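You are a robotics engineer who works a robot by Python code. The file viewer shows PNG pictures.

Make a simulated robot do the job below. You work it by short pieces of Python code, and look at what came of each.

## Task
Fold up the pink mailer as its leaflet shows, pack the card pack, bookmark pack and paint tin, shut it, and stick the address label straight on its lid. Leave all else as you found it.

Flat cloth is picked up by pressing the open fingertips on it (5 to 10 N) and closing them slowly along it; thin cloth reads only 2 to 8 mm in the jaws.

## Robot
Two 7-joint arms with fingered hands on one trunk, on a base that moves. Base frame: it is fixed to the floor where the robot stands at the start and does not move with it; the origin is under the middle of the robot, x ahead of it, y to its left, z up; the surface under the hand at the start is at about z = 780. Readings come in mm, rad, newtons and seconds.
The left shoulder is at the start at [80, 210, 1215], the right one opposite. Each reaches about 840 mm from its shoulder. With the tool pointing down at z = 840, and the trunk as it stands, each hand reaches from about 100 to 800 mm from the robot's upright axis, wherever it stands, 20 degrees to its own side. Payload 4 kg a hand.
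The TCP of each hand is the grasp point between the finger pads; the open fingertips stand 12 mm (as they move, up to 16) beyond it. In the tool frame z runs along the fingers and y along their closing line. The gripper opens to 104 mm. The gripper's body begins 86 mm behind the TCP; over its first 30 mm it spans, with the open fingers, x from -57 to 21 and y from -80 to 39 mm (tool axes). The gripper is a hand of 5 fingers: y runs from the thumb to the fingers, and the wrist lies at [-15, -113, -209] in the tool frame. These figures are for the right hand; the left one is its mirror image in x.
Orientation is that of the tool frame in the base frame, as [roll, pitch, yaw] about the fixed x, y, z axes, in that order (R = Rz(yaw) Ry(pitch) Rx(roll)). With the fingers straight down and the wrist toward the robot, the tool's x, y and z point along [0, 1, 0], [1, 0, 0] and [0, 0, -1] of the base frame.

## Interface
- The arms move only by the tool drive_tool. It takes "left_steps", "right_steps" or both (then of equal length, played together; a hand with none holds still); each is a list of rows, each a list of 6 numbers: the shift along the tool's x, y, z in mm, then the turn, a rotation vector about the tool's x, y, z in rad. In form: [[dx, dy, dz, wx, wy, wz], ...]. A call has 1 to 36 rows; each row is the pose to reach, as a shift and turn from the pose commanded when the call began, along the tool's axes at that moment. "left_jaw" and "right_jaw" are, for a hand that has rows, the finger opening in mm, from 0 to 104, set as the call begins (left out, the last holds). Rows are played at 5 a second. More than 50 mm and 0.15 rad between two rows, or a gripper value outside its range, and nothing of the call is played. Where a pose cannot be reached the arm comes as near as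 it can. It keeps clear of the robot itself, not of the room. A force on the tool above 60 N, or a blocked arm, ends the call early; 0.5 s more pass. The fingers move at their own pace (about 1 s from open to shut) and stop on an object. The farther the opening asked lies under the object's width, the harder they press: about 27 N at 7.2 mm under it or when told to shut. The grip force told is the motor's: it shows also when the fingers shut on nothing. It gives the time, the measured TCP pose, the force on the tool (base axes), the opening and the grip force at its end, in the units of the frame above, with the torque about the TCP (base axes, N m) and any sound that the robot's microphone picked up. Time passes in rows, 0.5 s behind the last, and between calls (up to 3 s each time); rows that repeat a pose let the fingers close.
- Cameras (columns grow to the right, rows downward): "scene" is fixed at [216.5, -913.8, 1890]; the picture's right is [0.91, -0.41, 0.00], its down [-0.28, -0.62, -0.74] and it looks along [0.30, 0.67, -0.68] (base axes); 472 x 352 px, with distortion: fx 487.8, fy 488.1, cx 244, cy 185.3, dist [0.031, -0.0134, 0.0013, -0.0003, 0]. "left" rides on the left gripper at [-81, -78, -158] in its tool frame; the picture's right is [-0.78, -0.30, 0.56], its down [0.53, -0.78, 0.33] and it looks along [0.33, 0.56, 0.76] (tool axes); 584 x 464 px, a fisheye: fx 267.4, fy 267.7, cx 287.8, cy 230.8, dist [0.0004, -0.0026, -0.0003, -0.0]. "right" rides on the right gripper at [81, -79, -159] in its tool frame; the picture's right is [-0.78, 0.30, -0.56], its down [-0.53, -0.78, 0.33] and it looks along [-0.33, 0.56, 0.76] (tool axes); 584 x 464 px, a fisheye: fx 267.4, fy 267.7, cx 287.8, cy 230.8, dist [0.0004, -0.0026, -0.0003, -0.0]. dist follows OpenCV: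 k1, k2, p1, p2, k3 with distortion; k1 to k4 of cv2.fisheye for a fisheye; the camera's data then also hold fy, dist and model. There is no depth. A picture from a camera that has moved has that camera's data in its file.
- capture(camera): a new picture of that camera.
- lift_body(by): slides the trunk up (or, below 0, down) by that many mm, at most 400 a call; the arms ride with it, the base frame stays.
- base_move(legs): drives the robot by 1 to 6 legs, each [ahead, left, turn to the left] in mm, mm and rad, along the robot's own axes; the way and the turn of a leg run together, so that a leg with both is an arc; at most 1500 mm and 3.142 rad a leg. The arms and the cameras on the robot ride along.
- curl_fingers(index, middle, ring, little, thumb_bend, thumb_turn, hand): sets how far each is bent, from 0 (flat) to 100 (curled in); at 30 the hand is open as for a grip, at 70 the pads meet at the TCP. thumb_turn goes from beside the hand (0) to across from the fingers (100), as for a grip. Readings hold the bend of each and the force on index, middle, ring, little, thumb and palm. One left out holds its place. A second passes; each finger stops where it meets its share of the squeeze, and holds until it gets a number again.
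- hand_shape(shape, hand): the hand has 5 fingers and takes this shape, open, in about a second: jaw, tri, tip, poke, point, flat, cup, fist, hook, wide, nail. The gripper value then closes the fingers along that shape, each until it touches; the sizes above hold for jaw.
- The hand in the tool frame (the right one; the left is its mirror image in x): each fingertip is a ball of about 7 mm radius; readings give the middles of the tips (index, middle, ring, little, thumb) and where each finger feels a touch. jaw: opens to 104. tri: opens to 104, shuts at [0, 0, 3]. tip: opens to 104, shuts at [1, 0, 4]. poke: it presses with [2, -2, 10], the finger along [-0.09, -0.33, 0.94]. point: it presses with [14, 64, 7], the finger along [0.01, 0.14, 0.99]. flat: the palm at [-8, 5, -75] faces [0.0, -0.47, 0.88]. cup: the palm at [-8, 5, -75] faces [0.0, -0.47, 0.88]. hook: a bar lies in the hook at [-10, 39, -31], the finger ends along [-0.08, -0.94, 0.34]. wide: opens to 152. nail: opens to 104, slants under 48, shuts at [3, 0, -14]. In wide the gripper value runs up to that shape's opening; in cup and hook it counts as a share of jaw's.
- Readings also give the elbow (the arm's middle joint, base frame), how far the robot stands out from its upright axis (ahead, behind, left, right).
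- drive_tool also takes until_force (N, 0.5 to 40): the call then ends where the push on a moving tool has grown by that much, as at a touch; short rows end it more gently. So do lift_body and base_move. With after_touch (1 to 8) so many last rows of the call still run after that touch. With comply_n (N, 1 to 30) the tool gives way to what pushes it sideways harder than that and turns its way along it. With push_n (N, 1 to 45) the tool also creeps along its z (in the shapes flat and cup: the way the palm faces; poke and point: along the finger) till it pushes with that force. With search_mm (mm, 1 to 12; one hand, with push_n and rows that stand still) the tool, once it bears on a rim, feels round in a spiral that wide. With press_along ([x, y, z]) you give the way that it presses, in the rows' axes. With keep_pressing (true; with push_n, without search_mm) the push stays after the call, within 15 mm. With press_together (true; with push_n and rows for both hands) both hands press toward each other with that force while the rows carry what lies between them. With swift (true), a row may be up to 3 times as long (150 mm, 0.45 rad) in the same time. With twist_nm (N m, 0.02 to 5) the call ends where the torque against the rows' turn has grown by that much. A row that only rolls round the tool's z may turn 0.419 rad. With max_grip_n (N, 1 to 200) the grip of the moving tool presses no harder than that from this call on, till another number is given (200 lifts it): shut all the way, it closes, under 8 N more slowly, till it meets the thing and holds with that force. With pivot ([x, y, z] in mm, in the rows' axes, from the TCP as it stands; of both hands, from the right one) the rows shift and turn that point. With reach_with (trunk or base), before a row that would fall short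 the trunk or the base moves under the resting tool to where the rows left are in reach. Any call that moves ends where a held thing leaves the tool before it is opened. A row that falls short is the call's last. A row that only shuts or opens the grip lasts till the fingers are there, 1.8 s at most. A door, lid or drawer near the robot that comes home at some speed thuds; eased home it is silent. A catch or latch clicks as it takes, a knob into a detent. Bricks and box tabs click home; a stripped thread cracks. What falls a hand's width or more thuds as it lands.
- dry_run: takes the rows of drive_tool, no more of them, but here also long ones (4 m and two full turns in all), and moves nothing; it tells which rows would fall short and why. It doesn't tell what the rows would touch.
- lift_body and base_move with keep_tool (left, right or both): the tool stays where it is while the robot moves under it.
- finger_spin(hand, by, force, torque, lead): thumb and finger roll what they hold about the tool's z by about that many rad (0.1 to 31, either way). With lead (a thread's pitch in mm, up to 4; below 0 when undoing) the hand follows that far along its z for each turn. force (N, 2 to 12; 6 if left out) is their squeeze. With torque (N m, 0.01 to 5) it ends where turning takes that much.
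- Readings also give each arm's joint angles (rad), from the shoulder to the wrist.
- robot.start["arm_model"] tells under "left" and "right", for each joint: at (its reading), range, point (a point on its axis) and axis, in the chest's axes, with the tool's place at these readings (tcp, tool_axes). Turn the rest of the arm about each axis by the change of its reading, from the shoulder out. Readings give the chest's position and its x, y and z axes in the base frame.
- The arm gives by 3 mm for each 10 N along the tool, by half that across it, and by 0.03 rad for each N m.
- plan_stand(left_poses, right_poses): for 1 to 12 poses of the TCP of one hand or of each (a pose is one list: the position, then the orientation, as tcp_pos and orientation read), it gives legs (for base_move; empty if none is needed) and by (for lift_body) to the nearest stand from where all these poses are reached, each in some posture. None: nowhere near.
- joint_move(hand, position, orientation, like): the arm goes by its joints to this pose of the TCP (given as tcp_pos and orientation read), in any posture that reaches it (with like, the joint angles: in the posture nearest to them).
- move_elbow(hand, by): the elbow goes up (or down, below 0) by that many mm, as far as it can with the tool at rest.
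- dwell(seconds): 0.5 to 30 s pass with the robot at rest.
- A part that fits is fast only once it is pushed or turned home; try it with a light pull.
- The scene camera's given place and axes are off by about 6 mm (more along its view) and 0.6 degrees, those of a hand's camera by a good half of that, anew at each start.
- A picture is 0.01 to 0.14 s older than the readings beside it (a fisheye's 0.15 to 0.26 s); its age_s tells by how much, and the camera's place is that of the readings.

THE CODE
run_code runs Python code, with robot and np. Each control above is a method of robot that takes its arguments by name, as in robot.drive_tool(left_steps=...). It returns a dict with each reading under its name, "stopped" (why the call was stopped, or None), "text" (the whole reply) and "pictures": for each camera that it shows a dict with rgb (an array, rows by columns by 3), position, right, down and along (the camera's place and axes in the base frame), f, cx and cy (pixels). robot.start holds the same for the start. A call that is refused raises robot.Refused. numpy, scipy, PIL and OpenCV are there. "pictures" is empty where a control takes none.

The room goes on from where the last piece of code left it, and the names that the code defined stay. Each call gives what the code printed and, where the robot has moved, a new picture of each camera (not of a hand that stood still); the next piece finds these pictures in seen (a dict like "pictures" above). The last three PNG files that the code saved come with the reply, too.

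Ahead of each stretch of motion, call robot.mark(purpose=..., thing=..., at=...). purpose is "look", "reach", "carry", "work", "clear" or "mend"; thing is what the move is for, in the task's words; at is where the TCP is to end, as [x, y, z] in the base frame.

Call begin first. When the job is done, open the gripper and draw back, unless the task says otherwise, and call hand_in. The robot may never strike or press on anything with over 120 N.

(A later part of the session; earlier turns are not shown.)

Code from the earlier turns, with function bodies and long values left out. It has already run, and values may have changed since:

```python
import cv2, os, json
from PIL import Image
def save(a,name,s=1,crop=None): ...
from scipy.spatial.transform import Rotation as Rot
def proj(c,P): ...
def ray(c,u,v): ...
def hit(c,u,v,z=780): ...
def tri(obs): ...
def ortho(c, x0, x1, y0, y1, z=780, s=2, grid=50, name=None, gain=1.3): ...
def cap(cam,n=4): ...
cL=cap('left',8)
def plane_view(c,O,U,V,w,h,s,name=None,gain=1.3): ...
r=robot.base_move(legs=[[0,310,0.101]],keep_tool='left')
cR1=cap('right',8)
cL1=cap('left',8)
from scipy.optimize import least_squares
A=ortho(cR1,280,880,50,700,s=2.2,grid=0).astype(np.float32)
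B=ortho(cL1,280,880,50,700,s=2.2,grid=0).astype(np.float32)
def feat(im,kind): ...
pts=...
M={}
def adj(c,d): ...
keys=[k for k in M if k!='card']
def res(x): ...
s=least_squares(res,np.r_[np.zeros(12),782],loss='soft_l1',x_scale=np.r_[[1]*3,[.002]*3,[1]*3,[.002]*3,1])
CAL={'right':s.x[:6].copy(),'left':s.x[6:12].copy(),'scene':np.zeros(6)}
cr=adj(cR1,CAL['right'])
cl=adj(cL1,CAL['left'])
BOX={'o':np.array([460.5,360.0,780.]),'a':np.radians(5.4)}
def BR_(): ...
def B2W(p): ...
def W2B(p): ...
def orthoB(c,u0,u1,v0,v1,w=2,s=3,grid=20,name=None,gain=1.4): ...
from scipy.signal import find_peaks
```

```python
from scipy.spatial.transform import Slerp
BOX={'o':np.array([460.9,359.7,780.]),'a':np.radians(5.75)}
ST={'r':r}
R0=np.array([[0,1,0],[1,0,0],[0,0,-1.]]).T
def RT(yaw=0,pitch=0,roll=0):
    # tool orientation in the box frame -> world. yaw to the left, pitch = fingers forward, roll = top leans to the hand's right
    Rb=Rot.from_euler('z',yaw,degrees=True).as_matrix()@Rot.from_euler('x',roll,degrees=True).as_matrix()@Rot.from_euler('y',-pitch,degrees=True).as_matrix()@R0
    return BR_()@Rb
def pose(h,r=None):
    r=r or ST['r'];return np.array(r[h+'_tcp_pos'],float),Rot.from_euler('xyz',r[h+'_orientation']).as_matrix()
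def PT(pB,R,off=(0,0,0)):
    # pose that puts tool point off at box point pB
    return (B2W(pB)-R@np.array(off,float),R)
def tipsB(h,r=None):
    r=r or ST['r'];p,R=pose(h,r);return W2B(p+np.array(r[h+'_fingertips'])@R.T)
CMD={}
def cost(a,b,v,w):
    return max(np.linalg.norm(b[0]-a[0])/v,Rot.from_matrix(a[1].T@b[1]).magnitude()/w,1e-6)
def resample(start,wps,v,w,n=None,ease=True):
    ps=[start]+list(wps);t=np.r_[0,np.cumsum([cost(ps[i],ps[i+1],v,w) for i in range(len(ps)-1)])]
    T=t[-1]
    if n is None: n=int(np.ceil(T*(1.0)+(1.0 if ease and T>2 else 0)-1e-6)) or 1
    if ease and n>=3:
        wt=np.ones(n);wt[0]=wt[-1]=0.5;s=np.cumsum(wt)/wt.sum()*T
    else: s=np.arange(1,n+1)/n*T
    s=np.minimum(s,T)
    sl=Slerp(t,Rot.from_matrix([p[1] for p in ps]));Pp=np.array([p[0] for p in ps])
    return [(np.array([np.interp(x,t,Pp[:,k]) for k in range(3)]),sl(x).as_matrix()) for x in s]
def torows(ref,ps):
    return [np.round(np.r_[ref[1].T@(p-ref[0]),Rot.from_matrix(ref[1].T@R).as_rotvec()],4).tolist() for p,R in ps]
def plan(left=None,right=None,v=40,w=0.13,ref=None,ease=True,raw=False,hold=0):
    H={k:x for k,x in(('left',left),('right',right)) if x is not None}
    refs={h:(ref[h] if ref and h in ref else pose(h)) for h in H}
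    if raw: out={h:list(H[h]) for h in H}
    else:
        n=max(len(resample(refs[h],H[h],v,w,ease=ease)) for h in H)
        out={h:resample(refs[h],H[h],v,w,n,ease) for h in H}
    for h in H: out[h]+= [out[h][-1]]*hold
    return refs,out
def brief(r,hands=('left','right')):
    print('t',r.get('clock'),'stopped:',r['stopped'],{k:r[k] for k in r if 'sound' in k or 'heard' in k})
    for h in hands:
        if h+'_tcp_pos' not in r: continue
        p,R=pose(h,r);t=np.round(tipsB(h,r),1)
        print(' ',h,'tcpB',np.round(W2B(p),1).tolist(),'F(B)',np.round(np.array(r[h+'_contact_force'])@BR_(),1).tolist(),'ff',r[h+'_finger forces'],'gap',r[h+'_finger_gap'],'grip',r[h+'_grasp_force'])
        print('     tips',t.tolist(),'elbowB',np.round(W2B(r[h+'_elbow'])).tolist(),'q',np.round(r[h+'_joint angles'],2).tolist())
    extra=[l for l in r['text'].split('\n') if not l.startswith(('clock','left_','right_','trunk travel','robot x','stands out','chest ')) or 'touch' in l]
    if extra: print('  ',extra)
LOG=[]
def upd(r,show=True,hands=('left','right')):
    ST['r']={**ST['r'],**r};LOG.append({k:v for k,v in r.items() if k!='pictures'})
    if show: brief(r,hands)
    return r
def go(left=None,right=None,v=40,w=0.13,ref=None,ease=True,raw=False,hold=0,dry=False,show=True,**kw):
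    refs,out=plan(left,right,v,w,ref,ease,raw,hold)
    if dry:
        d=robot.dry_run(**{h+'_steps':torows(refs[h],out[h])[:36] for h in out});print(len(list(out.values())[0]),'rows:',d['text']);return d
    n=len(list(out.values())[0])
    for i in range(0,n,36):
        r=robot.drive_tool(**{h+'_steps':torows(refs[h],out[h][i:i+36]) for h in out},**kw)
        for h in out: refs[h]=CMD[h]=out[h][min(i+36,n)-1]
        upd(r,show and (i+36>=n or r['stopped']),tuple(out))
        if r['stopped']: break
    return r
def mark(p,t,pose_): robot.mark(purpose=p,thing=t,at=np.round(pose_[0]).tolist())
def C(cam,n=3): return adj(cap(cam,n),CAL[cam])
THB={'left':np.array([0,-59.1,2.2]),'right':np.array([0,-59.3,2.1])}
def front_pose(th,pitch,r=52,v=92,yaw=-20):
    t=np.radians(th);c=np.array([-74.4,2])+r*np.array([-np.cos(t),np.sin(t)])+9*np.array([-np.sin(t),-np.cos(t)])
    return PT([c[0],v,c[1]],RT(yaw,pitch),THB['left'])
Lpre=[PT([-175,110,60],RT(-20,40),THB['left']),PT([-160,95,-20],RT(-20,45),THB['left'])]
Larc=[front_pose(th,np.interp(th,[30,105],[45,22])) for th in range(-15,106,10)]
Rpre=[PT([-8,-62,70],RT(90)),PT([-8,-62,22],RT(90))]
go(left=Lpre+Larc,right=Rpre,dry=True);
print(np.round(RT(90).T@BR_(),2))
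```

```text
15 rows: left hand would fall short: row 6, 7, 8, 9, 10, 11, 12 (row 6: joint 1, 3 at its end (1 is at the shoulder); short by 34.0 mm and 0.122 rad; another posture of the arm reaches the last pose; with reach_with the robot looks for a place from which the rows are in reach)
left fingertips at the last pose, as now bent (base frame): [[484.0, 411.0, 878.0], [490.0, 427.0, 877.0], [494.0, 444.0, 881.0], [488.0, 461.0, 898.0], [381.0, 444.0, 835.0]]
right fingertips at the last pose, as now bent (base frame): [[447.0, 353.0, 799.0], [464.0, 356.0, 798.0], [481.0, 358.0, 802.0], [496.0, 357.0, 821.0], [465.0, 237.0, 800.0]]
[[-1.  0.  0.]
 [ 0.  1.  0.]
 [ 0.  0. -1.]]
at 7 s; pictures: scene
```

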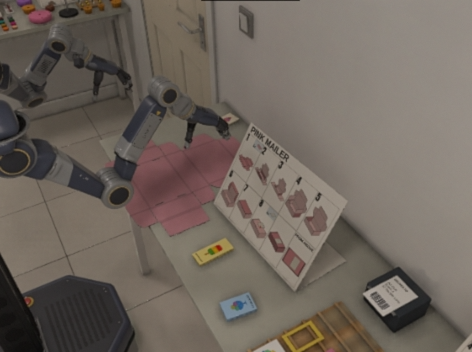

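```python
AM=robot.start['arm_model']
def skew(a): return np.array([[0,-a[2],a[1]],[a[2],0,-a[0]],[-a[1],a[0],0]])
for h in AM:
    m=AM[h];m['ax']=np.array(m['axis'])/np.linalg.norm(m['axis'],axis=1)[:,None];m['pt']=np.array(m['point']);m['lo'],m['hi']=np.array(m['range']).T
    u,_,vt=np.linalg.svd(np.array(m['tool_axes']).T);m['R']=u@vt;m['K']=[skew(a) for a in m['ax']]
def fk(h,q,full=False):
    m=AM[h];R=np.eye(3);t=np.zeros(3);pts=[];axs=[]
    for i in range(7):
        pts.append(R@m['pt'][i]+t);axs.append(R@m['ax'][i])
        d=q[i]-m['at'][i];K=m['K'][i];Ri=np.eye(3)+np.sin(d)*K+(1-np.cos(d))*K@K
        t=t+R@(m['pt'][i]-Ri@m['pt'][i]);R=R@Ri
    p=R@np.array(m['tcp'])+t
    return (p,R@m['R'],np.array(pts),np.array(axs)) if full else (p,R@m['R'])
def chest(r=None,du=0,dv=0,dz=0,da=0):
    r=r or ST['r'];return np.array(r['chest position'])+BR_()@[du,dv,dz],Rot.from_euler('z',da,degrees=True).as_matrix()@np.array(r['chest axes']).T
def ik(h,P,q0,ch=None,it=60,center=0.02):
    ch=ch or chest();p=ch[1].T@(P[0]-ch[0]);R=ch[1].T@P[1];m=AM[h];q=np.array(q0,float)
    mid=(m['lo']+m['hi'])/2;half=(m['hi']-m['lo'])/2
    for k in range(it):
        pp,RR,pts,axs=fk(h,q,True)
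        e=np.r_[(p-pp)/300,Rot.from_matrix(R@RR.T).as_rotvec()]
        J=np.vstack([np.cross(axs,pp-pts).T/300,axs.T])
        x=(q-mid)/half;Wt=np.diag(np.clip(1.02-np.abs(x)**6,0.02,1))
        Jp=Wt@J.T@np.linalg.inv(J@Wt@J.T+1e-4*np.eye(6))
        dq=Jp@e
        if k<it-8: dq+=(np.eye(7)-np.linalg.pinv(J)@J)@(-center*8*x**5)
        s=np.abs(dq).max();dq*=min(1,0.25/max(s,1e-9));q=np.clip(q+dq,m['lo'],m['hi'])
    pp,RR,pts,_=fk(h,q,True)
    return q,np.linalg.norm(pp-p),Rot.from_matrix(R@RR.T).magnitude(),np.minimum(q-m['lo'],m['hi']-q).min(),W2B(pts@ch[1].T+ch[0])
def track(h,wps,q0=None,ch=None,start=None,verbose=False):
    q=np.array(q0 if q0 is not None else ST['r'][h+'_joint angles']);ch=ch or chest()
    p,R=fk(h,q);start=(ch[1]@p+ch[0],ch[1]@R)
    worst=(0,9)
    for P in resample(start,wps,40,0.15,ease=False):
        q,ep,er,mg,pts=ik(h,P,q,ch,it=16);worst=(max(worst[0],ep+er*300),min(worst[1],mg))
        if verbose: print(np.round(W2B(P[0])),np.round(q,2),round(ep,1),round(mg,2),'elb',np.round(pts[3]),'wr',np.round(pts[5]))
    return round(worst[0],1),round(worst[1],2),q
for h in('left','right'):
    p,R=fk(h,ST['r'][h+'_joint angles']);ch=chest();print(h,np.round(ch[1]@p+ch[0]-pose(h)[0],1))
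print(W2B(chest()[0]))
for du in(0,-60,-120):
    for dz in(0,80,160,-80):
        print(du,dz,track('left',Lpre+Larc,ch=chest(du=du,dz=dz))[:2],track('right',Rpre,ch=chest(du=du,dz=dz))[:2])
track('left',Lpre+Larc,verbose=True);
```

```text
left [-2.9 -3.   2. ]
right [-1.6 -2.4  1.7]
[-476.01955444   -5.23486267  436.1       ]
0 0 (np.float64(370.0), np.float64(0.0)) (np.float64(0.0), np.float64(0.29))
0 80 (np.float64(387.4), np.float64(0.0)) (np.float64(0.0), np.float64(0.31))
0 160 (np.float64(378.7), np.float64(0.0)) (np.float64(0.0), np.float64(0.33))
0 -80 (np.float64(234.0), np.float64(0.0)) (np.float64(0.0), np.float64(0.28))
-60 0 (np.float64(64.8), np.float64(0.0)) (np.float64(0.0), np.float64(0.31))
-60 80 (np.float64(90.7), np.float64(0.0)) (np.float64(0.0), np.float64(0.33))
-60 160 (np.float64(94.4), np.float64(0.0)) (np.float64(0.0), np.float64(0.17))
-60 -80 (np.float64(5.5), np.float64(0.0)) (np.float64(0.0), np.float64(0.29))
-120 0 (np.float64(0.0), np.float64(0.17)) (np.float64(0.0), np.float64(0.32))
-120 80 (np.float64(0.0), np.float64(0.15)) (np.float64(0.0), np.float64(0.01))
-120 160 (np.float64(0.0), np.float64(0.14)) (np.float64(273.4), np.float64(0.0))
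-120 -80 (np.float64(0.0), np.float64(0.24)) (np.float64(0.0), np.float64(0.3))
[-62. 187. 222.] [ 1.11  0.63 -1.16  2.32  0.53 -1.66  0.39] 0.0 0.25 elb [-341.  365.  190.] wr [-198.  225.  414.]
[-79. 165. 194.] [ 1.66  0.39 -1.75  2.41  0.32 -1.37  0.21] 0.0 0.16 elb [-430.  318.  160.] wr [-236.  216.  366.]
[-95. 144. 165.] [ 1.67  0.94 -2.26  2.41 -0.07 -0.89  0.93] 0.0 0.16 elb [-441.  450.  269.] wr [-271.  206.  314.]
[-112.  123.  137.] [ 1.51  1.1  -2.57  2.33 -0.74 -0.89  1.58] 7.3 0.0 elb [-395.  478.  314.] wr [-299.  198.  262.]
[-129.  102.  109.] [ 1.51  1.12 -2.57  2.23 -1.23 -1.02  1.86] 128.9 0.0 elb [-394.  481.  320.] wr [-288.  212.  239.]
[-130.   90.   74.] [ 1.81  0.97 -2.57  2.11 -1.56 -0.84  1.96] 190.2 0.0 elb [-472.  450.  281.] wr [-279.  232.  207.]
[-124.   83.   36.] [ 1.87  0.9  -2.57  1.96 -1.75 -0.87  2.12] 220.8 0.0 elb [-482.  435.  264.] wr [-270.  245.  168.]
[-96.  79.  23.] [ 1.41  0.84 -2.57  1.77 -1.48 -1.    2.13] 116.5 0.0 elb [-374.  438.  250.] wr [-252.  196.  120.]
[-89.  78.  50.] [ 1.29  0.91 -2.57  1.85 -1.36 -1.06  2.08] 88.8 0.0 elb [-343.  444.  265.] wr [-256.  184.  140.]
[-73.  77.  75.] [ 1.29  0.9  -2.57  1.96 -1.09 -0.91  1.87] 10.1 0.0 elb [-343.  442.  263.] wr [-269.  166.  169.]
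[-47.  75.  83.] [ 1.18  0.94 -2.37  2.01 -0.65 -0.85  1.59] 0.0 0.2 elb [-317.  440.  271.] wr [-234.  159.  205.]
[-19.  74.  79.] [ 1.01  1.   -2.15  1.96 -0.24 -0.85  1.38] 0.0 0.42 elb [-278.  432.  283.] wr [-186.  150.  230.]
at 7 s; pictures: none, as the robot has not moved
```

```python
def mkA(yaw,p0,v):
    pre=[PT([-175,v+15,60],RT(yaw,p0-5),THB['left']),PT([-160,v,-20],RT(yaw,p0),THB['left'])]
    return pre+[front_pose(th,np.interp(th,[30,105],[p0,25]),v=v,yaw=yaw) for th in range(-15,106,20)]
for dz in(-100,-160):
  for du in (0,-50):
    for yaw in(0,-20,-40,-60):
        print(dz,du,yaw,[(p0,v)+tuple(map(float,track('left',mkA(yaw,p0,v),ch=chest(dz=dz,du=du))[:2])) for p0 in(30,45) for v in(95,40)])
```

```text
-100 0 0 [(30, 95, 0.0, 0.04), (30, 40, 0.0, 0.12), (45, 95, 46.1, 0.0), (45, 40, 0.0, 0.06)]
-100 0 -20 [(30, 95, 2.9, 0.0), (30, 40, 0.0, 0.1), (45, 95, 206.1, 0.0), (45, 40, 48.3, 0.0)]
-100 0 -40 [(30, 95, 0.0, 0.1), (30, 40, 0.0, 0.12), (45, 95, 44.7, 0.0), (45, 40, 44.0, 0.0)]
-100 0 -60 [(30, 95, 0.0, 0.17), (30, 40, 0.0, 0.18), (45, 95, 0.0, 0.02), (45, 40, 0.0, 0.12)]
-100 -50 0 [(30, 95, 0.0, 0.18), (30, 40, 0.0, 0.22), (45, 95, 0.0, 0.05), (45, 40, 0.0, 0.15)]
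-100 -50 -20 [(30, 95, 0.0, 0.18), (30, 40, 0.0, 0.21), (45, 95, 5.8, 0.0), (45, 40, 0.0, 0.08)]
-100 -50 -40 [(30, 95, 0.0, 0.23), (30, 40, 0.0, 0.24), (45, 95, 0.0, 0.06), (45, 40, 0.0, 0.1)]
-100 -50 -60 [(30, 95, 0.0, 0.26), (30, 40, 0.0, 0.28), (45, 95, 0.0, 0.26), (45, 40, 0.0, 0.2)]
-160 0 0 [(30, 95, 13.2, 0.0), (30, 40, 0.0, 0.02), (45, 95, 38.7, 0.0), (45, 40, 0.0, 0.01)]
-160 0 -20 [(30, 95, 35.1, 0.0), (30, 40, 0.0, 0.03), (45, 95, 100.2, 0.0), (45, 40, 24.8, 0.0)]
-160 0 -40 [(30, 95, 0.0, 0.02), (30, 40, 0.0, 0.04), (45, 95, 0.0, 0.0), (45, 40, 2.4, 0.0)]
-160 0 -60 [(30, 95, 0.0, 0.15), (30, 40, 0.0, 0.14), (45, 95, 0.0, 0.14), (45, 40, 0.0, 0.11)]
-160 -50 0 [(30, 95, 0.0, 0.11), (30, 40, 0.0, 0.09), (45, 95, 0.0, 0.04), (45, 40, 0.0, 0.1)]
-160 -50 -20 [(30, 95, 0.0, 0.11), (30, 40, 0.0, 0.16), (45, 95, 0.0, 0.04), (45, 40, 0.0, 0.07)]
-160 -50 -40 [(30, 95, 0.0, 0.18), (30, 40, 0.0, 0.2), (45, 95, 0.0, 0.09), (45, 40, 0.0, 0.12)]
-160 -50 -60 [(30, 95, 0.0, 0.28), (30, 40, 0.0, 0.27), (45, 95, 0.0, 0.24), (45, 40, 0.0, 0.21)]
at 7 s; pictures: none, as the robot has not moved
```

```python
yawA=-45
L1=PT([-165,108,120],RT(yawA,33),THB['left']);R1=PT([-8,-92,135],RT(90))
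Larc=[PT([-156,100,-18],RT(yawA,33),THB['left'])]+[front_pose(th,np.interp(th,[30,105],[33,27]),v=96,yaw=yawA) for th in range(-25,106,10)]
e,m,q=track('left',[L1]);print(e,m);print(track('left',[PT([-165,108,20],RT(yawA,33),THB['left'])]+Larc,q0=q,ch=chest(dz=-100))[:2])
go(left=[L1],right=[R1],dry=True)
mark('reach','pink mailer',PT([-8,-92,35],RT(90)))
go(left=[L1],right=[R1],w=0.145)
upd(robot.lift_body(by=-100));
```

```text
0.0 0.12
(np.float64(0.0), np.float64(0.12))
14 rows: every row is in reach
left fingertips at the last pose, as now bent (base frame): [[356.0, 383.0, 963.0], [368.0, 395.0, 963.0], [378.0, 409.0, 967.0], [378.0, 429.0, 981.0], [284.0, 450.0, 900.0]]
right fingertips at the last pose, as now bent (base frame): [[450.0, 323.0, 912.0], [467.0, 326.0, 911.0], [484.0, 328.0, 915.0], [499.0, 327.0, 934.0], [468.0, 208.0, 913.0]]
t 10.5 stopped: None {}
  left tcpB [-132.5, 73.5, 153.8] F(B) [0.7, 0.0, 0.1] ff [0.0, 0.0, 0.0, 0.1, 0.0, 0.0] gap 103.6 grip 0.1
     tips [[-101.2, 34.2, 183.2], [-87.6, 44.6, 182.2], [-76.9, 58.0, 185.2], [-75.1, 77.6, 200.9], [-167.1, 107.5, 120.0]] elbowB [-477.0, 19.0, 209.0] q [1.23, -0.68, -0.62, 2.29, 0.85, -1.61, -1.45]
  right tcpB [-8.6, -93.3, 133.4] F(B) [-0.3, -0.1, -1.4] ff [0.1, 0.1, 0.1, 0.1, 0.0, 0.1] gap 103.8 grip 0.0
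     tips [[-14.2, -35.2, 130.2], [2.7, -34.3, 130.0], [20.0, -34.3, 132.8], [35.1, -36.5, 151.7], [-8.6, -152.6, 131.4]] elbowB [-248.0, -230.0, 176.0] q [0.07, 0.61, -0.13, 1.5, 0.78, -1.94, -1.18]
   ["left joints allow a turn about the tool's z of: [5.061, 0.0]", "right joints allow a turn about the tool's z of: [4.712, -2.269]"]
t 12.3 stopped: None {}
  left tcpB [-134.8, 73.4, 55.4] F(B) [0.8, -0.4, -0.4] ff [0.0, 0.1, 0.1, 0.0, 0.0, 0.0] gap 103.6 grip 0.1
     tips [[-103.6, 34.0, 84.8], [-89.9, 44.4, 83.8], [-79.3, 57.8, 86.8], [-77.5, 77.4, 102.5], [-169.4, 107.4, 21.6]] elbowB [-475.0, 23.0, 112.0] q [1.24, -0.68, -0.62, 2.29, 0.84, -1.61, -1.44]
  right tcpB [-9.2, -92.6, 36.0] F(B) [0.3, 0.3, 0.5] ff [0.1, 0.0, 0.1, 0.0, 0.1, 0.1] gap 103.8 grip 0.1
     tips [[-14.8, -34.5, 32.8], [2.1, -33.6, 32.6], [19.4, -33.7, 35.4], [34.4, -35.8, 54.3], [-9.2, -151.9, 34.0]] elbowB [-244.0, -224.0, 80.0] q [0.07, 0.61, -0.12, 1.5, 0.78, -1.94, -1.18]
at 12 s; pictures: scene, right, left
```

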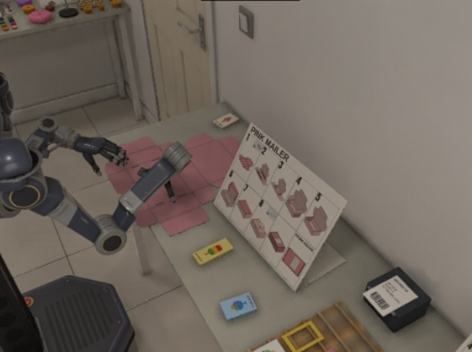

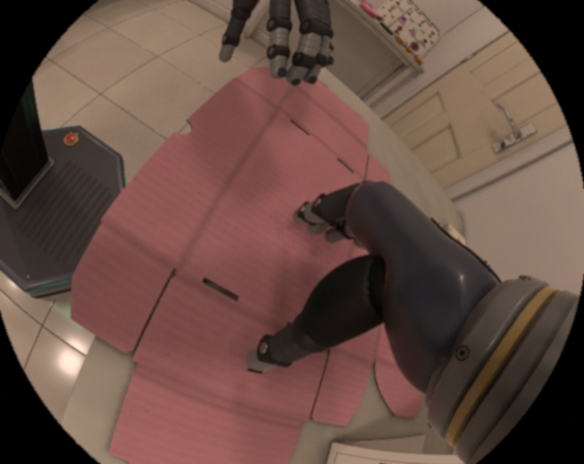

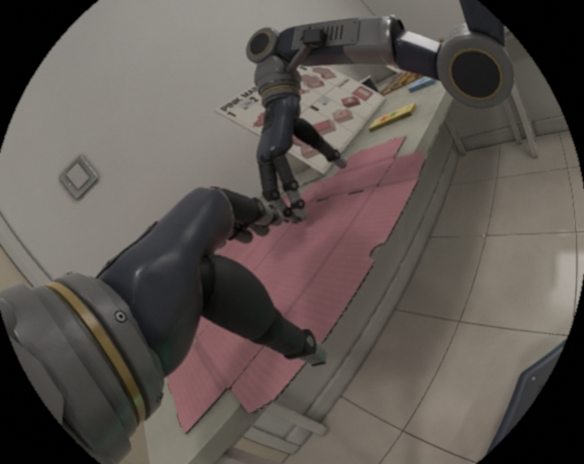

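```python
cR2=cap('right',6);cL2=cap('left',6);S2=dict(ST['r'])
save(cL2['rgb'],'a.png',7,(220,10,420,240),)
save(cR2['rgb'],'b.png',9,(200,0,380,130))
orthoB(adj(cR2,CAL['right']),-160,160,-280,280,name='c.png')
go(left=Larc,dry=True,v=20);
print(track('left',Larc,verbose=True)[:2])
```

```text
12 rows: every row is in reach
left fingertips at the last pose, as now bent (base frame): [[460.0, 377.0, 887.0], [472.0, 389.0, 886.0], [482.0, 403.0, 891.0], [483.0, 421.0, 906.0], [383.0, 448.0, 834.0]]
[-125.   67.   25.] [ 1.05 -0.61 -0.53  2.18  0.92 -1.44 -1.45] 0.0 0.39 elb [-501.   47.  100.] wr [-262.  226.  139.]
[-99.  63.  10.] [ 0.97 -0.49 -0.57  2.08  0.93 -1.32 -1.39] 0.0 0.49 elb [-497.   80.   80.] wr [-236.  222.  124.]
[-91.  62.  22.] [ 0.9  -0.43 -0.57  2.1   0.92 -1.28 -1.29] 0.0 0.47 elb [-496.   99.   71.] wr [-228.  220.  136.]
[-89.  62.  55.] [ 0.85 -0.36 -0.59  2.18  0.88 -1.29 -1.12] 0.0 0.38 elb [-488.  119.   62.] wr [-226.  220.  170.]
[-66.  61.  78.] [ 0.83 -0.14 -0.72  2.18  0.79 -1.29 -0.84] 0.0 0.38 elb [-448.  170.   42.] wr [-199.  214.  203.]
[-33.  59.  83.] [ 0.79  0.09 -0.81  2.09  0.77 -1.25 -0.63] 0.0 0.48 elb [-400.  223.   37.] wr [-161.  209.  218.]
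(np.float64(0.0), np.float64(0.38))
at 12 s; pictures: scene, a.png, b.png, c.png
```

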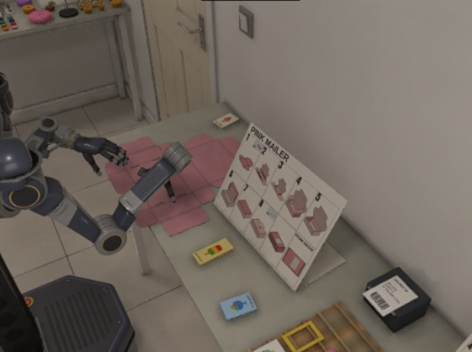

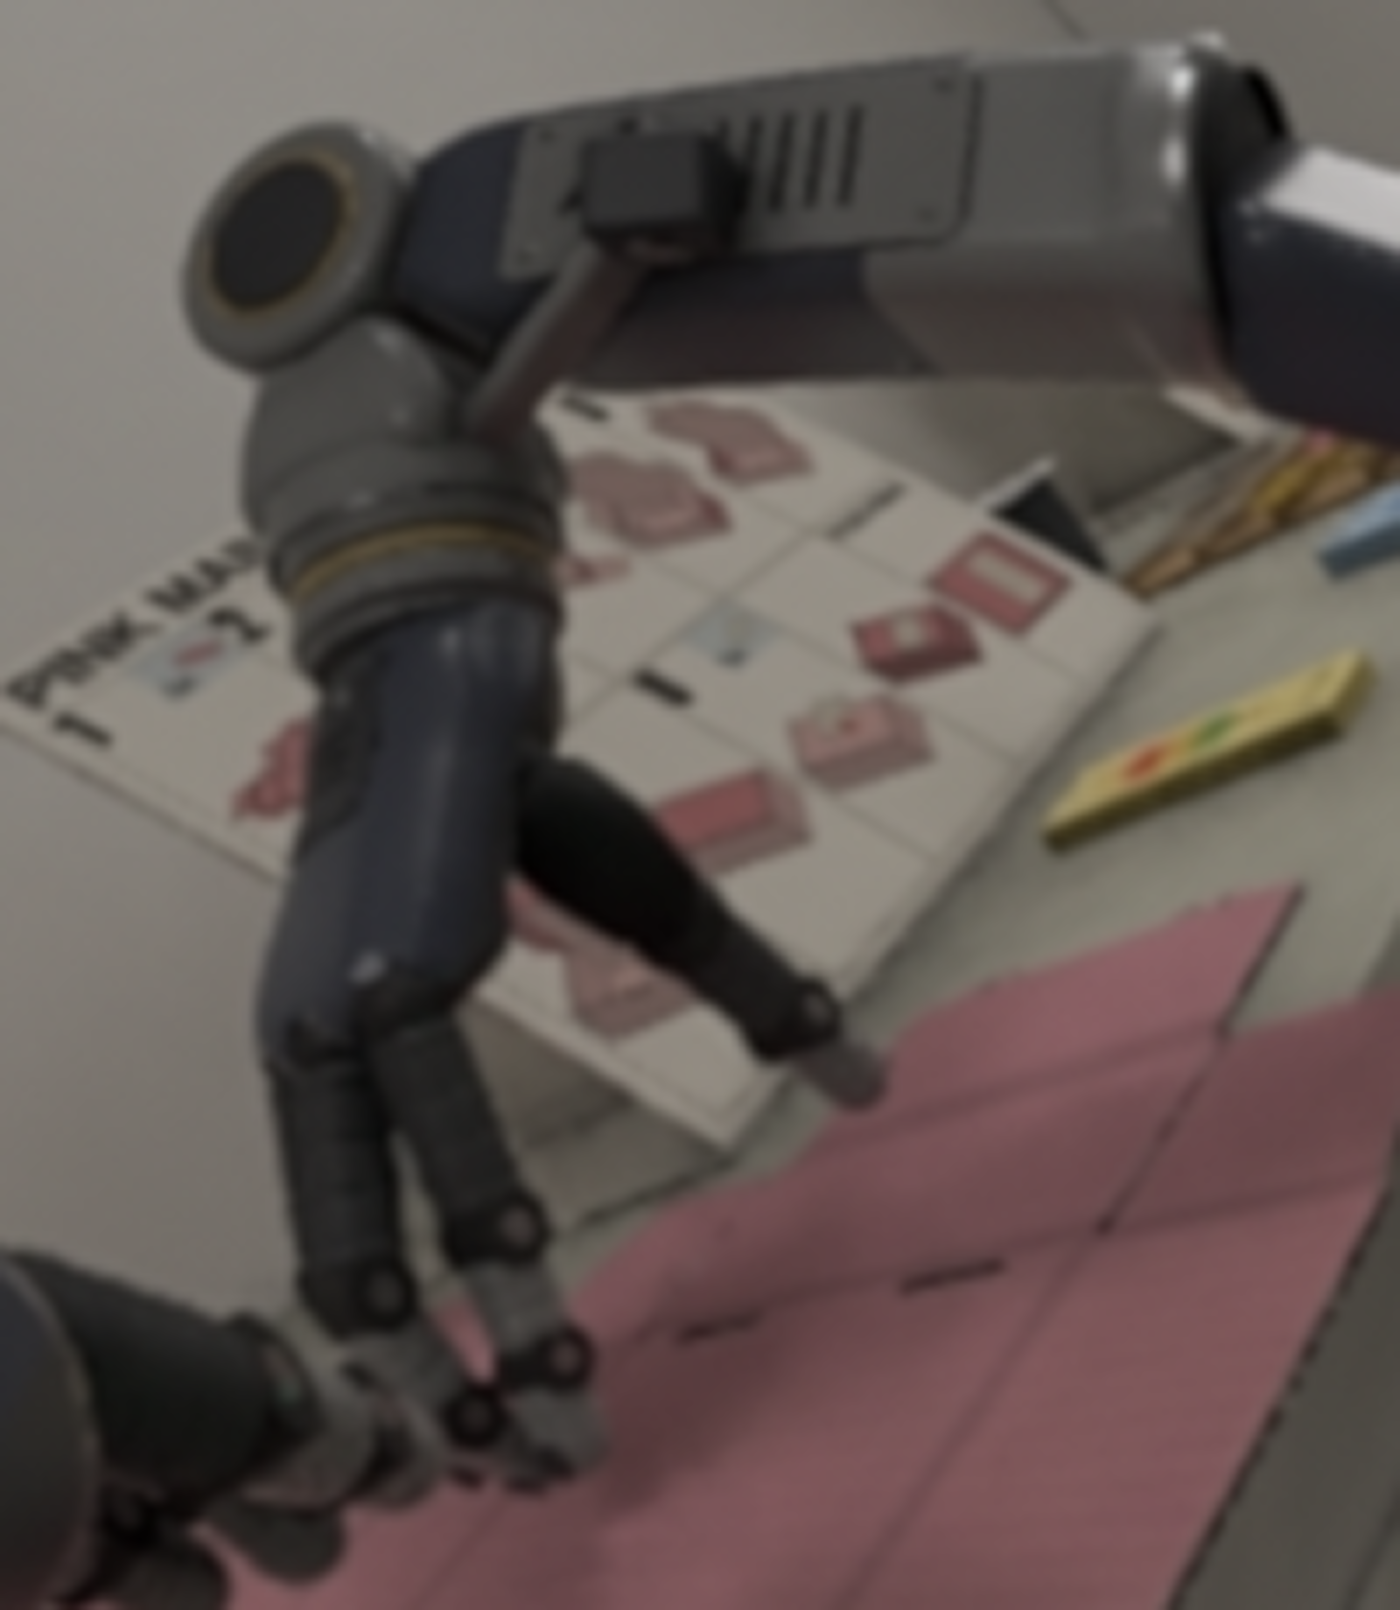

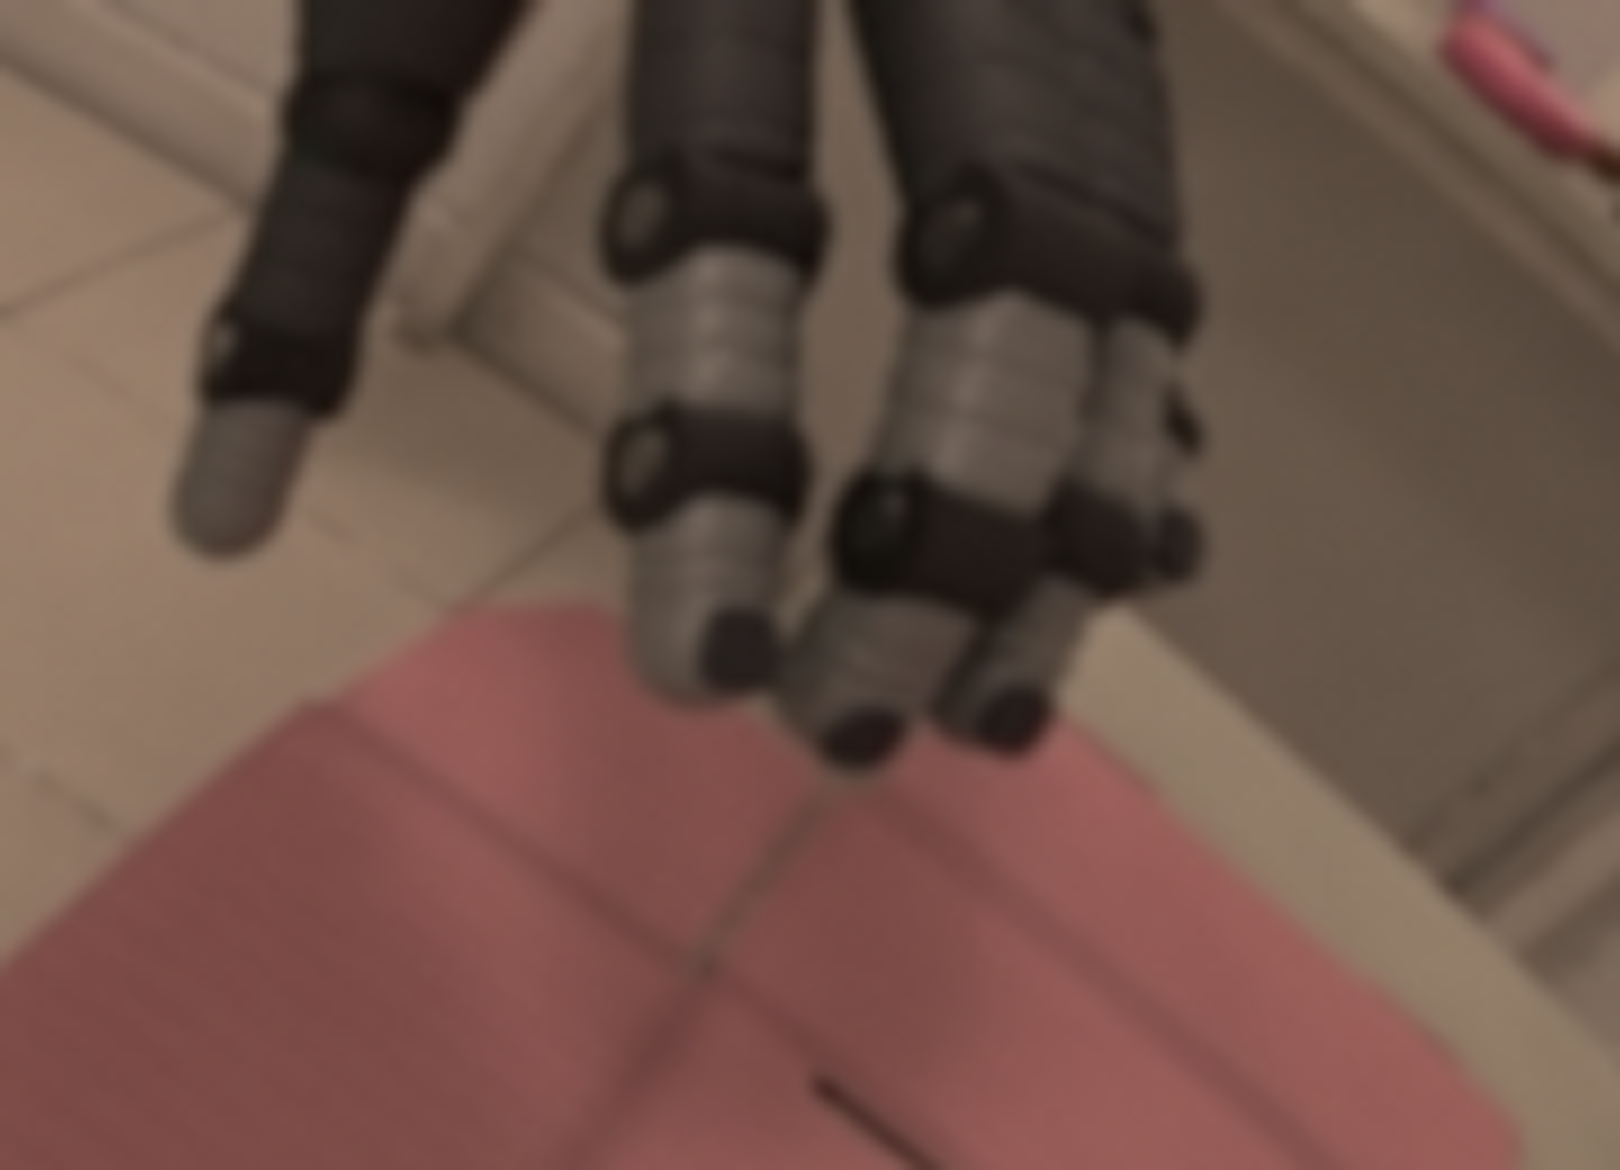

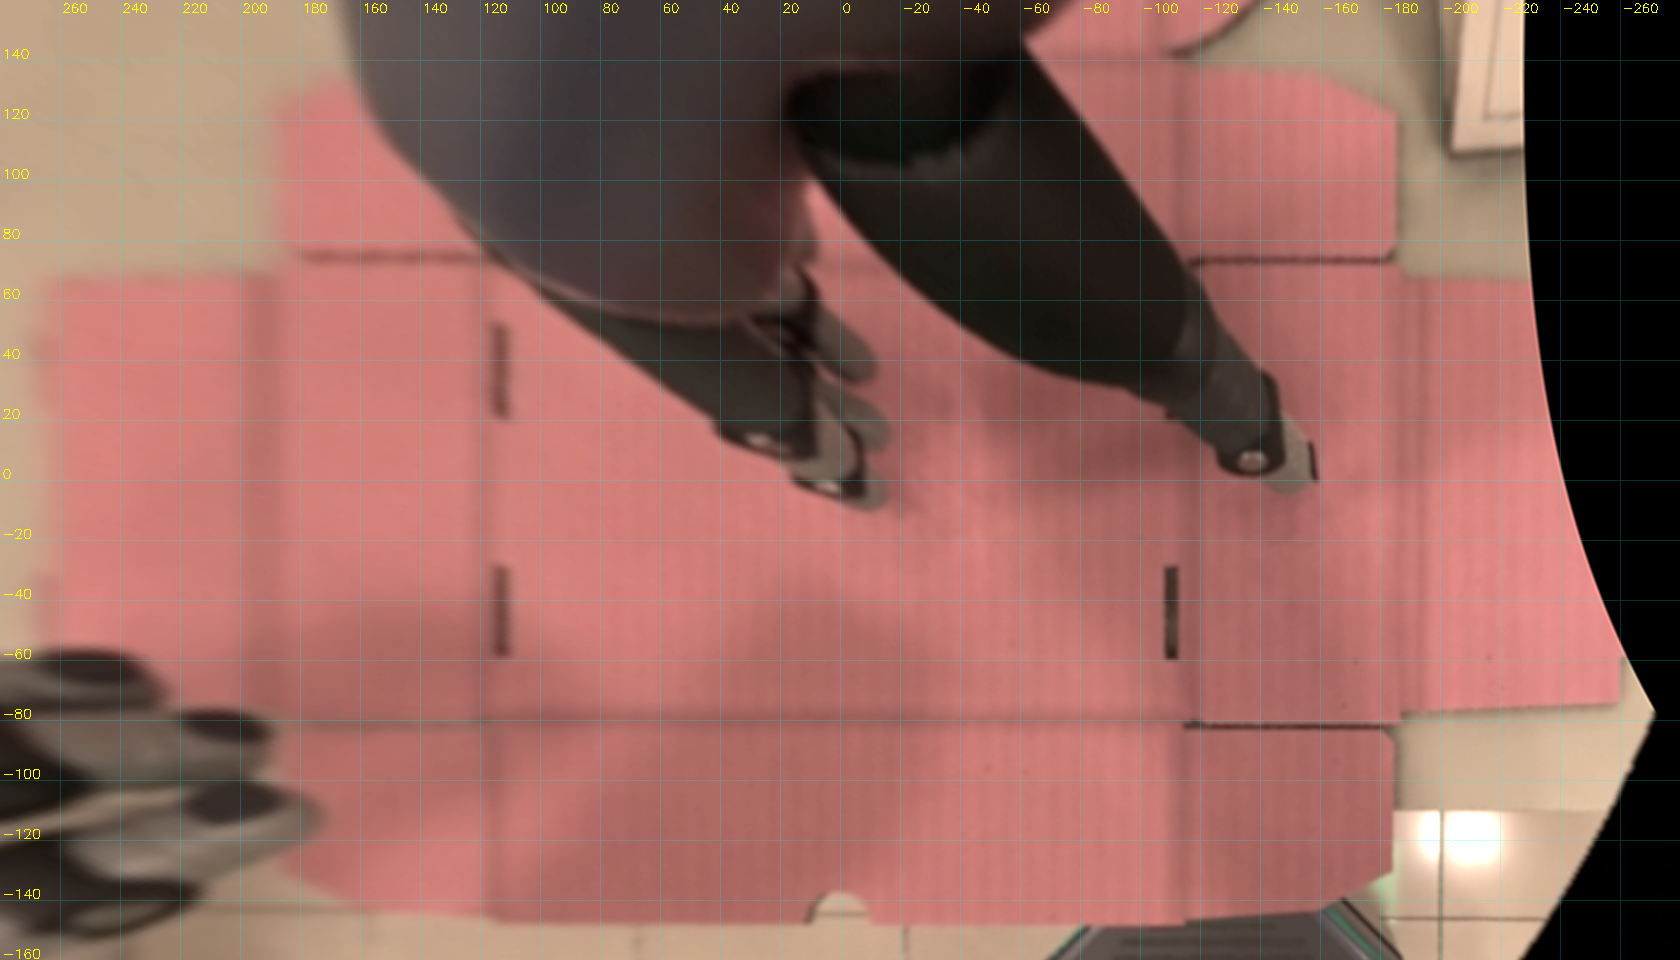

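```python
from scipy.ndimage import map_coordinates, gaussian_filter1d
LN=[] # (kind, p0, p1)
for u,hw in((74.4,105),(-74.4,105),(142.7,98),(287.7,92)): LN.append(('c',(u,-hw),(u,hw)))
for sg in(1,-1):
    LN+=[('c',(-18,116*sg),(18,116*sg)),('c',(82,112.5*sg),(135,112.5*sg)),('c',(-135,112.5*sg),(-82,112.5*sg)),('c',(155,104.5*sg),(275,104.5*sg)),
         ('e',(-20,257*sg),(20,257*sg)),('e',(82,182.5*sg),(118,182.5*sg)),('e',(-120,182.5*sg),(-85,182.5*sg)),('e',(-141.4,20*sg),(-141.4,105*sg)),
         ('e',(71,196*sg),(68.3,252*sg)),('e',(-71,196*sg),(-68.3,252*sg)),('c',(75.8,122*sg),(75.8,176*sg)),('c',(-75.8,122*sg),(-75.8,176*sg)),
         ('c',(28,109.7*sg),(50,109.7*sg)),('c',(-28,109.7*sg),(-50,109.7*sg))]
LN.append(('e',(350,-70),(350,70)))
def measure_lines(c,sr=7,zw=2):
    im=cv2.GaussianBlur(c['rgb'].astype(np.float32),(0,0),0.6);G=np.log(im.sum(2)+5);CH=np.log(im[...,0]+5)-np.log(im[...,1]+5)
    obs=[];ts=np.arange(-sr-4,sr+4.01,0.25)
    for li,(kind,a,b) in enumerate(LN):
        a=np.array(a,float);b=np.array(b,float);L=np.linalg.norm(b-a);d=(b-a)/L;n=np.array([-d[1],d[0]])
        k=max(1,int(L//22))
        for s in (np.arange(k)+.5)/k*L:
            pp=a+d*s+np.linspace(-8,8,9)[:,None,None]*d+ts[None,:,None]*n
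            uv=proj(c,B2W(np.concatenate([pp,np.full(pp.shape[:2]+(1,),zw)],-1)))
            H_,W_=G.shape
            if uv.min()<3 or uv[...,0].max()>W_-4 or uv[...,1].max()>H_-4: continue
            if c['model']=='fisheye' and np.hypot(uv[...,0]-c['cx'],uv[...,1]-c['cy']).max()>285: continue
            res_=np.linalg.norm(uv[4,-1]-uv[4,0])/(ts[-1]-ts[0])
            g=map_coordinates(G,[uv[...,1],uv[...,0]],order=3).mean(0);ch=map_coordinates(CH,[uv[...,1],uv[...,0]],order=1).mean(0)
            ok=np.abs(ts)<=sr
            if kind=='c':
                if min(ch[0],ch[-1])<0.28 or g.min()<np.log(110): continue
                f=gaussian_filter1d(g,4,order=2)*16;f[~ok]=0;i=f.argmax()
                if f[i]<0.002: continue
            else:
                if abs(ch[0]-ch[-1])<0.2 or g.min()<np.log(110): continue
                f=np.abs(gaussian_filter1d(ch,3,order=1));f[~ok]=0;i=f.argmax()
            if abs(ts[i])>=sr-0.1: continue
            obs.append((li,uv[4,i],res_))
    return obs
def hitv(c,uv,z):
    return np.array([hit(c,u,v,z) for u,v in uv])
def rays(c,uv):
    if c['model']!='fisheye': return np.array([ray(c,*p) for p in uv])
    k=c['dist'];a=(uv[:,0]-c['cx'])/c['f'];b=(uv[:,1]-c['cy'])/c['fy'];td=np.hypot(a,b);th=td.copy()
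    for i in range(8): th=td/(1+k[0]*th**2+k[1]*th**4+k[2]*th**6)
    return np.stack([np.sin(th)*a/td,np.sin(th)*b/td,np.cos(th)],1)@np.array([c['right'],c['down'],c['along']])
VIEWS=[('left',cL),('left',cL1),('left',cL2),('right',cR1),('right',cR2)]
# fingertip picks (ball centres)
def tipW(h,i,S): p,R=pose(h,S);return p+R@np.array(S[h+'_fingertips'][i])
picks=[(4,tipW('left',4,S2),(200+222/9-.5,505/9-.5)),(2,tipW('right',4,S2),(220+858/7-.5,10+1078/7-.5)),
       (3,tipW('right',1,LOG[0] if False else r),(220+762/8-.5,160+545/8-.5)),(3,tipW('right',2,r),(220+898/8-.5,160+605/8-.5)),(3,tipW('right',4,r),(220+285/8-.5,160+1592/8-.5)),
       (1,tipW('left',1,r),(180+662/8-.5,170+478/8-.5)),(1,tipW('left',2,r),(180+528/8-.5,170+535/8-.5)),(1,tipW('left',4,r),(180+1102/8-.5,170+1462/8-.5))]
x=np.r_[CAL['right'],CAL['left'],0,0,0,782,1,np.zeros(6*len(VIEWS))]
def cams(x): return [adj(adj(c,x[:6] if h=='right' else x[6:12]),x[17+6*i:23+6*i]) for i,(h,c) in enumerate(VIEWS)]
for itn in range(3):
    OB=[measure_lines(c,sr=8 if itn==0 else 4) for c in cams(x)]
    def res(x,detail=False):
        o=[x[:3]/3.5,x[3:6]/0.006,x[6:9]/3.5,x[9:12]/0.006,[(x[15]-782)/2,(x[16]-1)/0.02],(x[17:].reshape(-1,6)/np.r_[[.5]*3,[.002]*3]).ravel()]
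        Rb=Rot.from_euler('z',BOX['a']+x[14]).as_matrix();ob=BOX['o']+[x[12],x[13],0];cs=cams(x);det=[]
        for c,ob_ in zip(cs,OB):
            uv=np.array([q[1] for q in ob_]);d=rays(c,uv);X=c['position']+d*((x[15]-c['position'][2])/d[:,2])[:,None]
            Xb=((X-ob)@Rb)[:,:2]/x[16];e=[]
            for (li,_,rs),p in zip(ob_,Xb):
                a=np.array(LN[li][1]);b=np.array(LN[li][2]);dd=(b-a)/np.linalg.norm(b-a);e.append((p-a)@[-dd[1],dd[0]]/np.hypot(0.6,0.5/rs))
            o.append(e);det.append((len(e),np.round(np.median(np.abs(e)),2)))
        pe=[(proj(cs[i],X)-uv) for i,X,uv in picks];o.append(np.ravel(pe)/0.7)
        return (det,np.round(pe,1)) if detail else np.concatenate(o)
    s=least_squares(res,x,loss='soft_l1',x_scale=np.r_[[1]*3,[.002]*3,[1]*3,[.002]*3,1,1,.002,1,.002,([1]*3+[.002]*3)*len(VIEWS)]);x=s.x
    print(np.round(x[:17],4).tolist(),res(x,True)[0])
    BOX['o']=BOX['o']+[x[12],x[13],0];BOX['a']+=x[14];x[12:15]=0
print(res(x,True)[1].tolist(),BOX,np.round(x[17:].reshape(-1,6),3))
```

```text
[-0.9678, 1.5926, 3.9659, 0.0019, -0.0034, 0.0013, 1.5078, 0.6501, -7.4129, 0.0055, -0.0016, -0.0008, -2.2967, -2.7142, 0.001, 782.5423, 1.0] [(80, np.float64(0.26)), (80, np.float64(0.25)), (34, np.float64(0.88)), (69, np.float64(0.33)), (50, np.float64(0.43))]
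[-1.0474, 1.5702, 3.9683, 0.0018, -0.0034, 0.0012, 1.287, 0.7544, -7.1639, 0.0057, -0.0007, -0.001, -0.009, -0.0313, 0.0001, 782.4827, 1.0002] [(80, np.float64(0.27)), (80, np.float64(0.29)), (32, np.float64(1.06)), (69, np.float64(0.33)), (46, np.float64(0.35))]
[-0.97, 1.5973, 4.031, 0.0018, -0.0036, 0.0013, 1.2983, 0.7549, -7.1133, 0.0056, -0.0007, -0.001, 0.0157, 0.0064, -0.0, 782.4313, 1.0001] [(80, np.float64(0.27)), (80, np.float64(0.27)), (32, np.float64(1.11)), (69, np.float64(0.34)), (46, np.float64(0.35))]
[[-1.2, -0.6], [-0.1, -0.1], [-0.9, -2.0], [-1.1, 0.2], [0.2, 1.0], [-0.3, -1.7], [0.2, -0.1], [-0.2, -0.1]] {'o': array([458.61002393, 356.960851  , 780.        ]), 'a': np.float64(0.10137255487103954)} [[-1.55e-01  1.97e-01 -2.71e-01  1.00e-03 -2.00e-03 -1.00e-03]
 [ 4.33e-01 -2.41e-01 -4.20e-02  1.00e-03  2.00e-03  1.00e-03]
 [-1.63e-01  4.90e-02  2.39e-01 -1.00e-03 -0.00e+00  0.00e+00]
 [ 1.40e-02  1.05e-01 -8.32e-01 -1.00e-03  1.00e-03  1.00e-03]
 [-3.30e-02 -7.40e-02  1.84e+00  1.00e-03 -1.00e-03 -1.00e-03]]
at 12 s; pictures: none, as the robot has not moved
```

```python
CAL['right']=x[:6].copy();CAL['left']=x[6:12].copy()
mark('work','pink mailer (hold the base down)',PT([-8,-92,12],RT(90)))
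go(right=[PT([-8,-92,19],RT(90))],v=20,show=False)
r=go(right=[PT([-8,-92,4],RT(90))],v=2.5,until_force=4,ref=CMD,ease=False)
print(r['text'])
```

```text
t 14.2 stopped: stopped in row 4 (right hand): the force on the tool changed by as much as was asked; the commanded pose now lies on the row's line, as far along as the tool got {}
  right tcpB [-7.2, -92.5, 14.1] F(B) [0.2, -0.4, 0.2] ff [0.1, 0.2, 0.1, 0.0, 0.1, 0.0] gap 103.8 grip 0.1
     tips [[-13.5, -34.4, 11.1], [3.4, -33.3, 11.0], [20.7, -33.2, 13.8], [35.8, -35.3, 32.6], [-6.5, -151.8, 11.8]] elbowB [-252.0, -228.0, 71.0] q [0.08, 0.57, -0.13, 1.47, 0.77, -1.9, -1.23]
   ["right joints allow a turn about the tool's z of: [4.712, -2.269]", "stopped in row 4 (right hand): the force on the tool changed by as much as was asked; the commanded pose now lies on the row's line, as far along as the tool got"]
clock: 14.2
left_tcp_pos: [321.1, 420.0, 834.5]
left_orientation: [2.57, 0.002, 0.888]
left_contact_force: [0.3, 0.3, -1.1]
left_torque: [-0.01, 0.01, -0.02]
left_finger_gap: 103.6
left_grasp_force: 0.0
left_shape: jaw
left_bend: [30.0, 30.0, 30.0, 30.0, 30.0, 97.0]
left_finger forces: [0.1, 0.1, 0.1, 0.1, 0.0, 0.0]
left_fingertips: [[-5.9, 57.9, 2.3], [11.1, 59.3, 4.4], [28.1, 59.4, 0.8], [43.3, 57.3, -19.2], [-0.3, -59.1, 2.2]]
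left_joint angles: [1.236, -0.674, -0.623, 2.29, 0.845, -1.611, -1.442]
left_elbow: [-14.1, 334.9, 892.2]
right_tcp_pos: [460.8, 264.2, 794.1]
right_orientation: [3.139, 0.002, -3.034]
right_contact_force: [0.2, -0.4, 0.2]
right_torque: [0.0, 0.02, 0.01]
right_finger_gap: 103.8
right_grasp_force: 0.1
right_shape: jaw
right_bend: [30.0, 30.0, 30.0, 30.0, 30.0, 97.0]
right_finger forces: [0.1, 0.2, 0.1, 0.0, 0.1, 0.0]
right_fingertips: [[5.9, 58.1, 3.1], [-11.0, 59.1, 3.3], [-28.3, 59.1, 0.5], [-43.4, 57.0, -18.3], [-0.3, -59.3, 2.1]]
right_joint angles: [0.079, 0.569, -0.129, 1.471, 0.768, -1.899, -1.232]
right_elbow: [230.6, 104.2, 850.7]
right joints allow a turn about the tool's z of: [4.712, -2.269]
trunk travel left (down, up): [-491.0, 349.0]
robot x, y, heading: [-12.5, 302.8, 0.11]
stands out: [532.0, 270.0, 297.0, 280.0]
chest position: [-12.6, 306.1, 1116.1]
chest axes: [[0.9947, 0.1029, -0.0017], [-0.1029, 0.9947, 0.0004], [0.0017, -0.0002, 1.0]]
stopped in row 4 (right hand): the force on the tool changed by as much as was asked; the commanded pose now lies on the row's line, as far along as the tool got
at 14 s; pictures: scene, right
```

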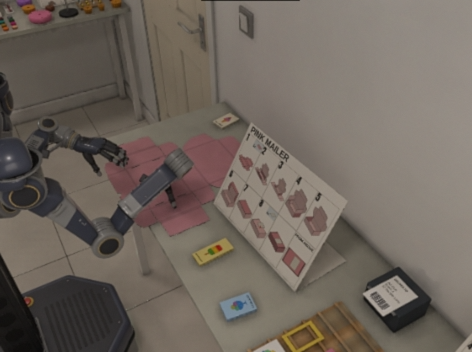

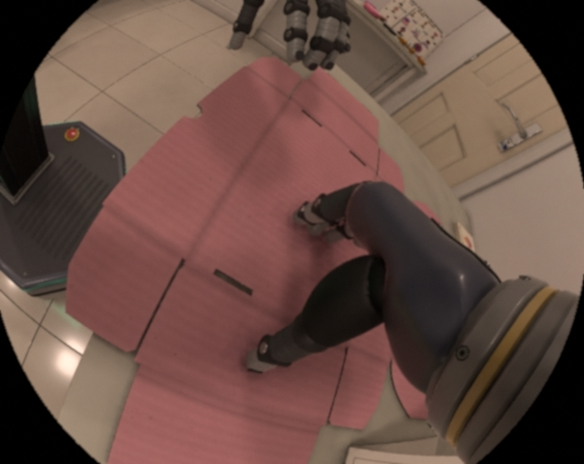

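```python
def press(h,n=6,rows=4,**kw):
    return upd(robot.drive_tool(**{h+'_steps':[[0]*6]*rows},push_n=n,keep_pressing=True,**kw),hands=(h,))
press('right',6)
Larc=[PT([-156,100,-18],RT(yawA,33),THB['left'])]+[front_pose(th,np.interp(th,[30,105],[33,27]),v=96,yaw=yawA) for th in range(-25,106,10)]
mark('work','pink mailer front wall',Larc[-1])
r=go(left=Larc,v=14,hold=1)
brief(r,('right',))
cR3=C('right');cL3=C('left')
```

```text
t 15.2 stopped: None {}
  right tcpB [-6.6, -92.5, 13.8] F(B) [-0.7, -1.8, 6.5] ff [0.1, 6.1, 0.0, 0.0, 0.2, 0.0] gap 103.0 grip 0.1
     tips [[-12.8, -34.4, 11.3], [3.2, -33.4, 11.0], [21.4, -33.2, 14.1], [36.4, -35.4, 32.9], [-6.0, -151.7, 11.1]] elbowB [-254.0, -226.0, 74.0] q [0.08, 0.56, -0.13, 1.47, 0.77, -1.89, -1.24]
   ['right_touch: [-, [-7.8, 62.3, 10.8], -, -, -]', "right joints allow a turn about the tool's z of: [4.712, -2.269]"]
t 19.0 stopped: None {}
  left tcpB [-34.3, 60.9, 85.3] F(B) [-0.3, 0.4, -0.1] ff [0.0, 0.1, 0.1, 0.1, 0.0, 0.0] gap 99.0 grip 0.0
     tips [[-1.6, 19.3, 109.6], [12.0, 29.7, 108.4], [23.0, 42.8, 111.8], [26.0, 61.2, 128.7], [-70.8, 97.5, 56.4]] elbowB [-384.0, 91.0, 56.0] q [1.82, -0.4, -1.61, 2.11, 0.56, -1.53, -0.98]
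   ['right_touch: [-, [-7.8, 62.2, 10.2], -, -, -]', "left joints allow a turn about the tool's z of: [0.0, -2.793]"]
t 19.0 stopped: None {}
  right tcpB [-6.6, -91.4, 13.2] F(B) [2.0, 1.5, 6.1] ff [0.0, 6.0, 0.1, 0.0, 0.2, 0.1] gap 103.9 grip 0.2
     tips [[-12.6, -33.2, 11.1], [4.6, -32.8, 10.1], [21.6, -32.2, 13.9], [36.5, -34.6, 32.8], [-6.4, -151.1, 9.5]] elbowB [-254.0, -227.0, 73.0] q [0.08, 0.56, -0.13, 1.47, 0.78, -1.89, -1.24]
   ['right_touch: [-, [-7.8, 62.2, 10.2], -, -, -]', "left joints allow a turn about the tool's z of: [0.0, -2.793]"]
at 19 s; pictures: scene, left
```

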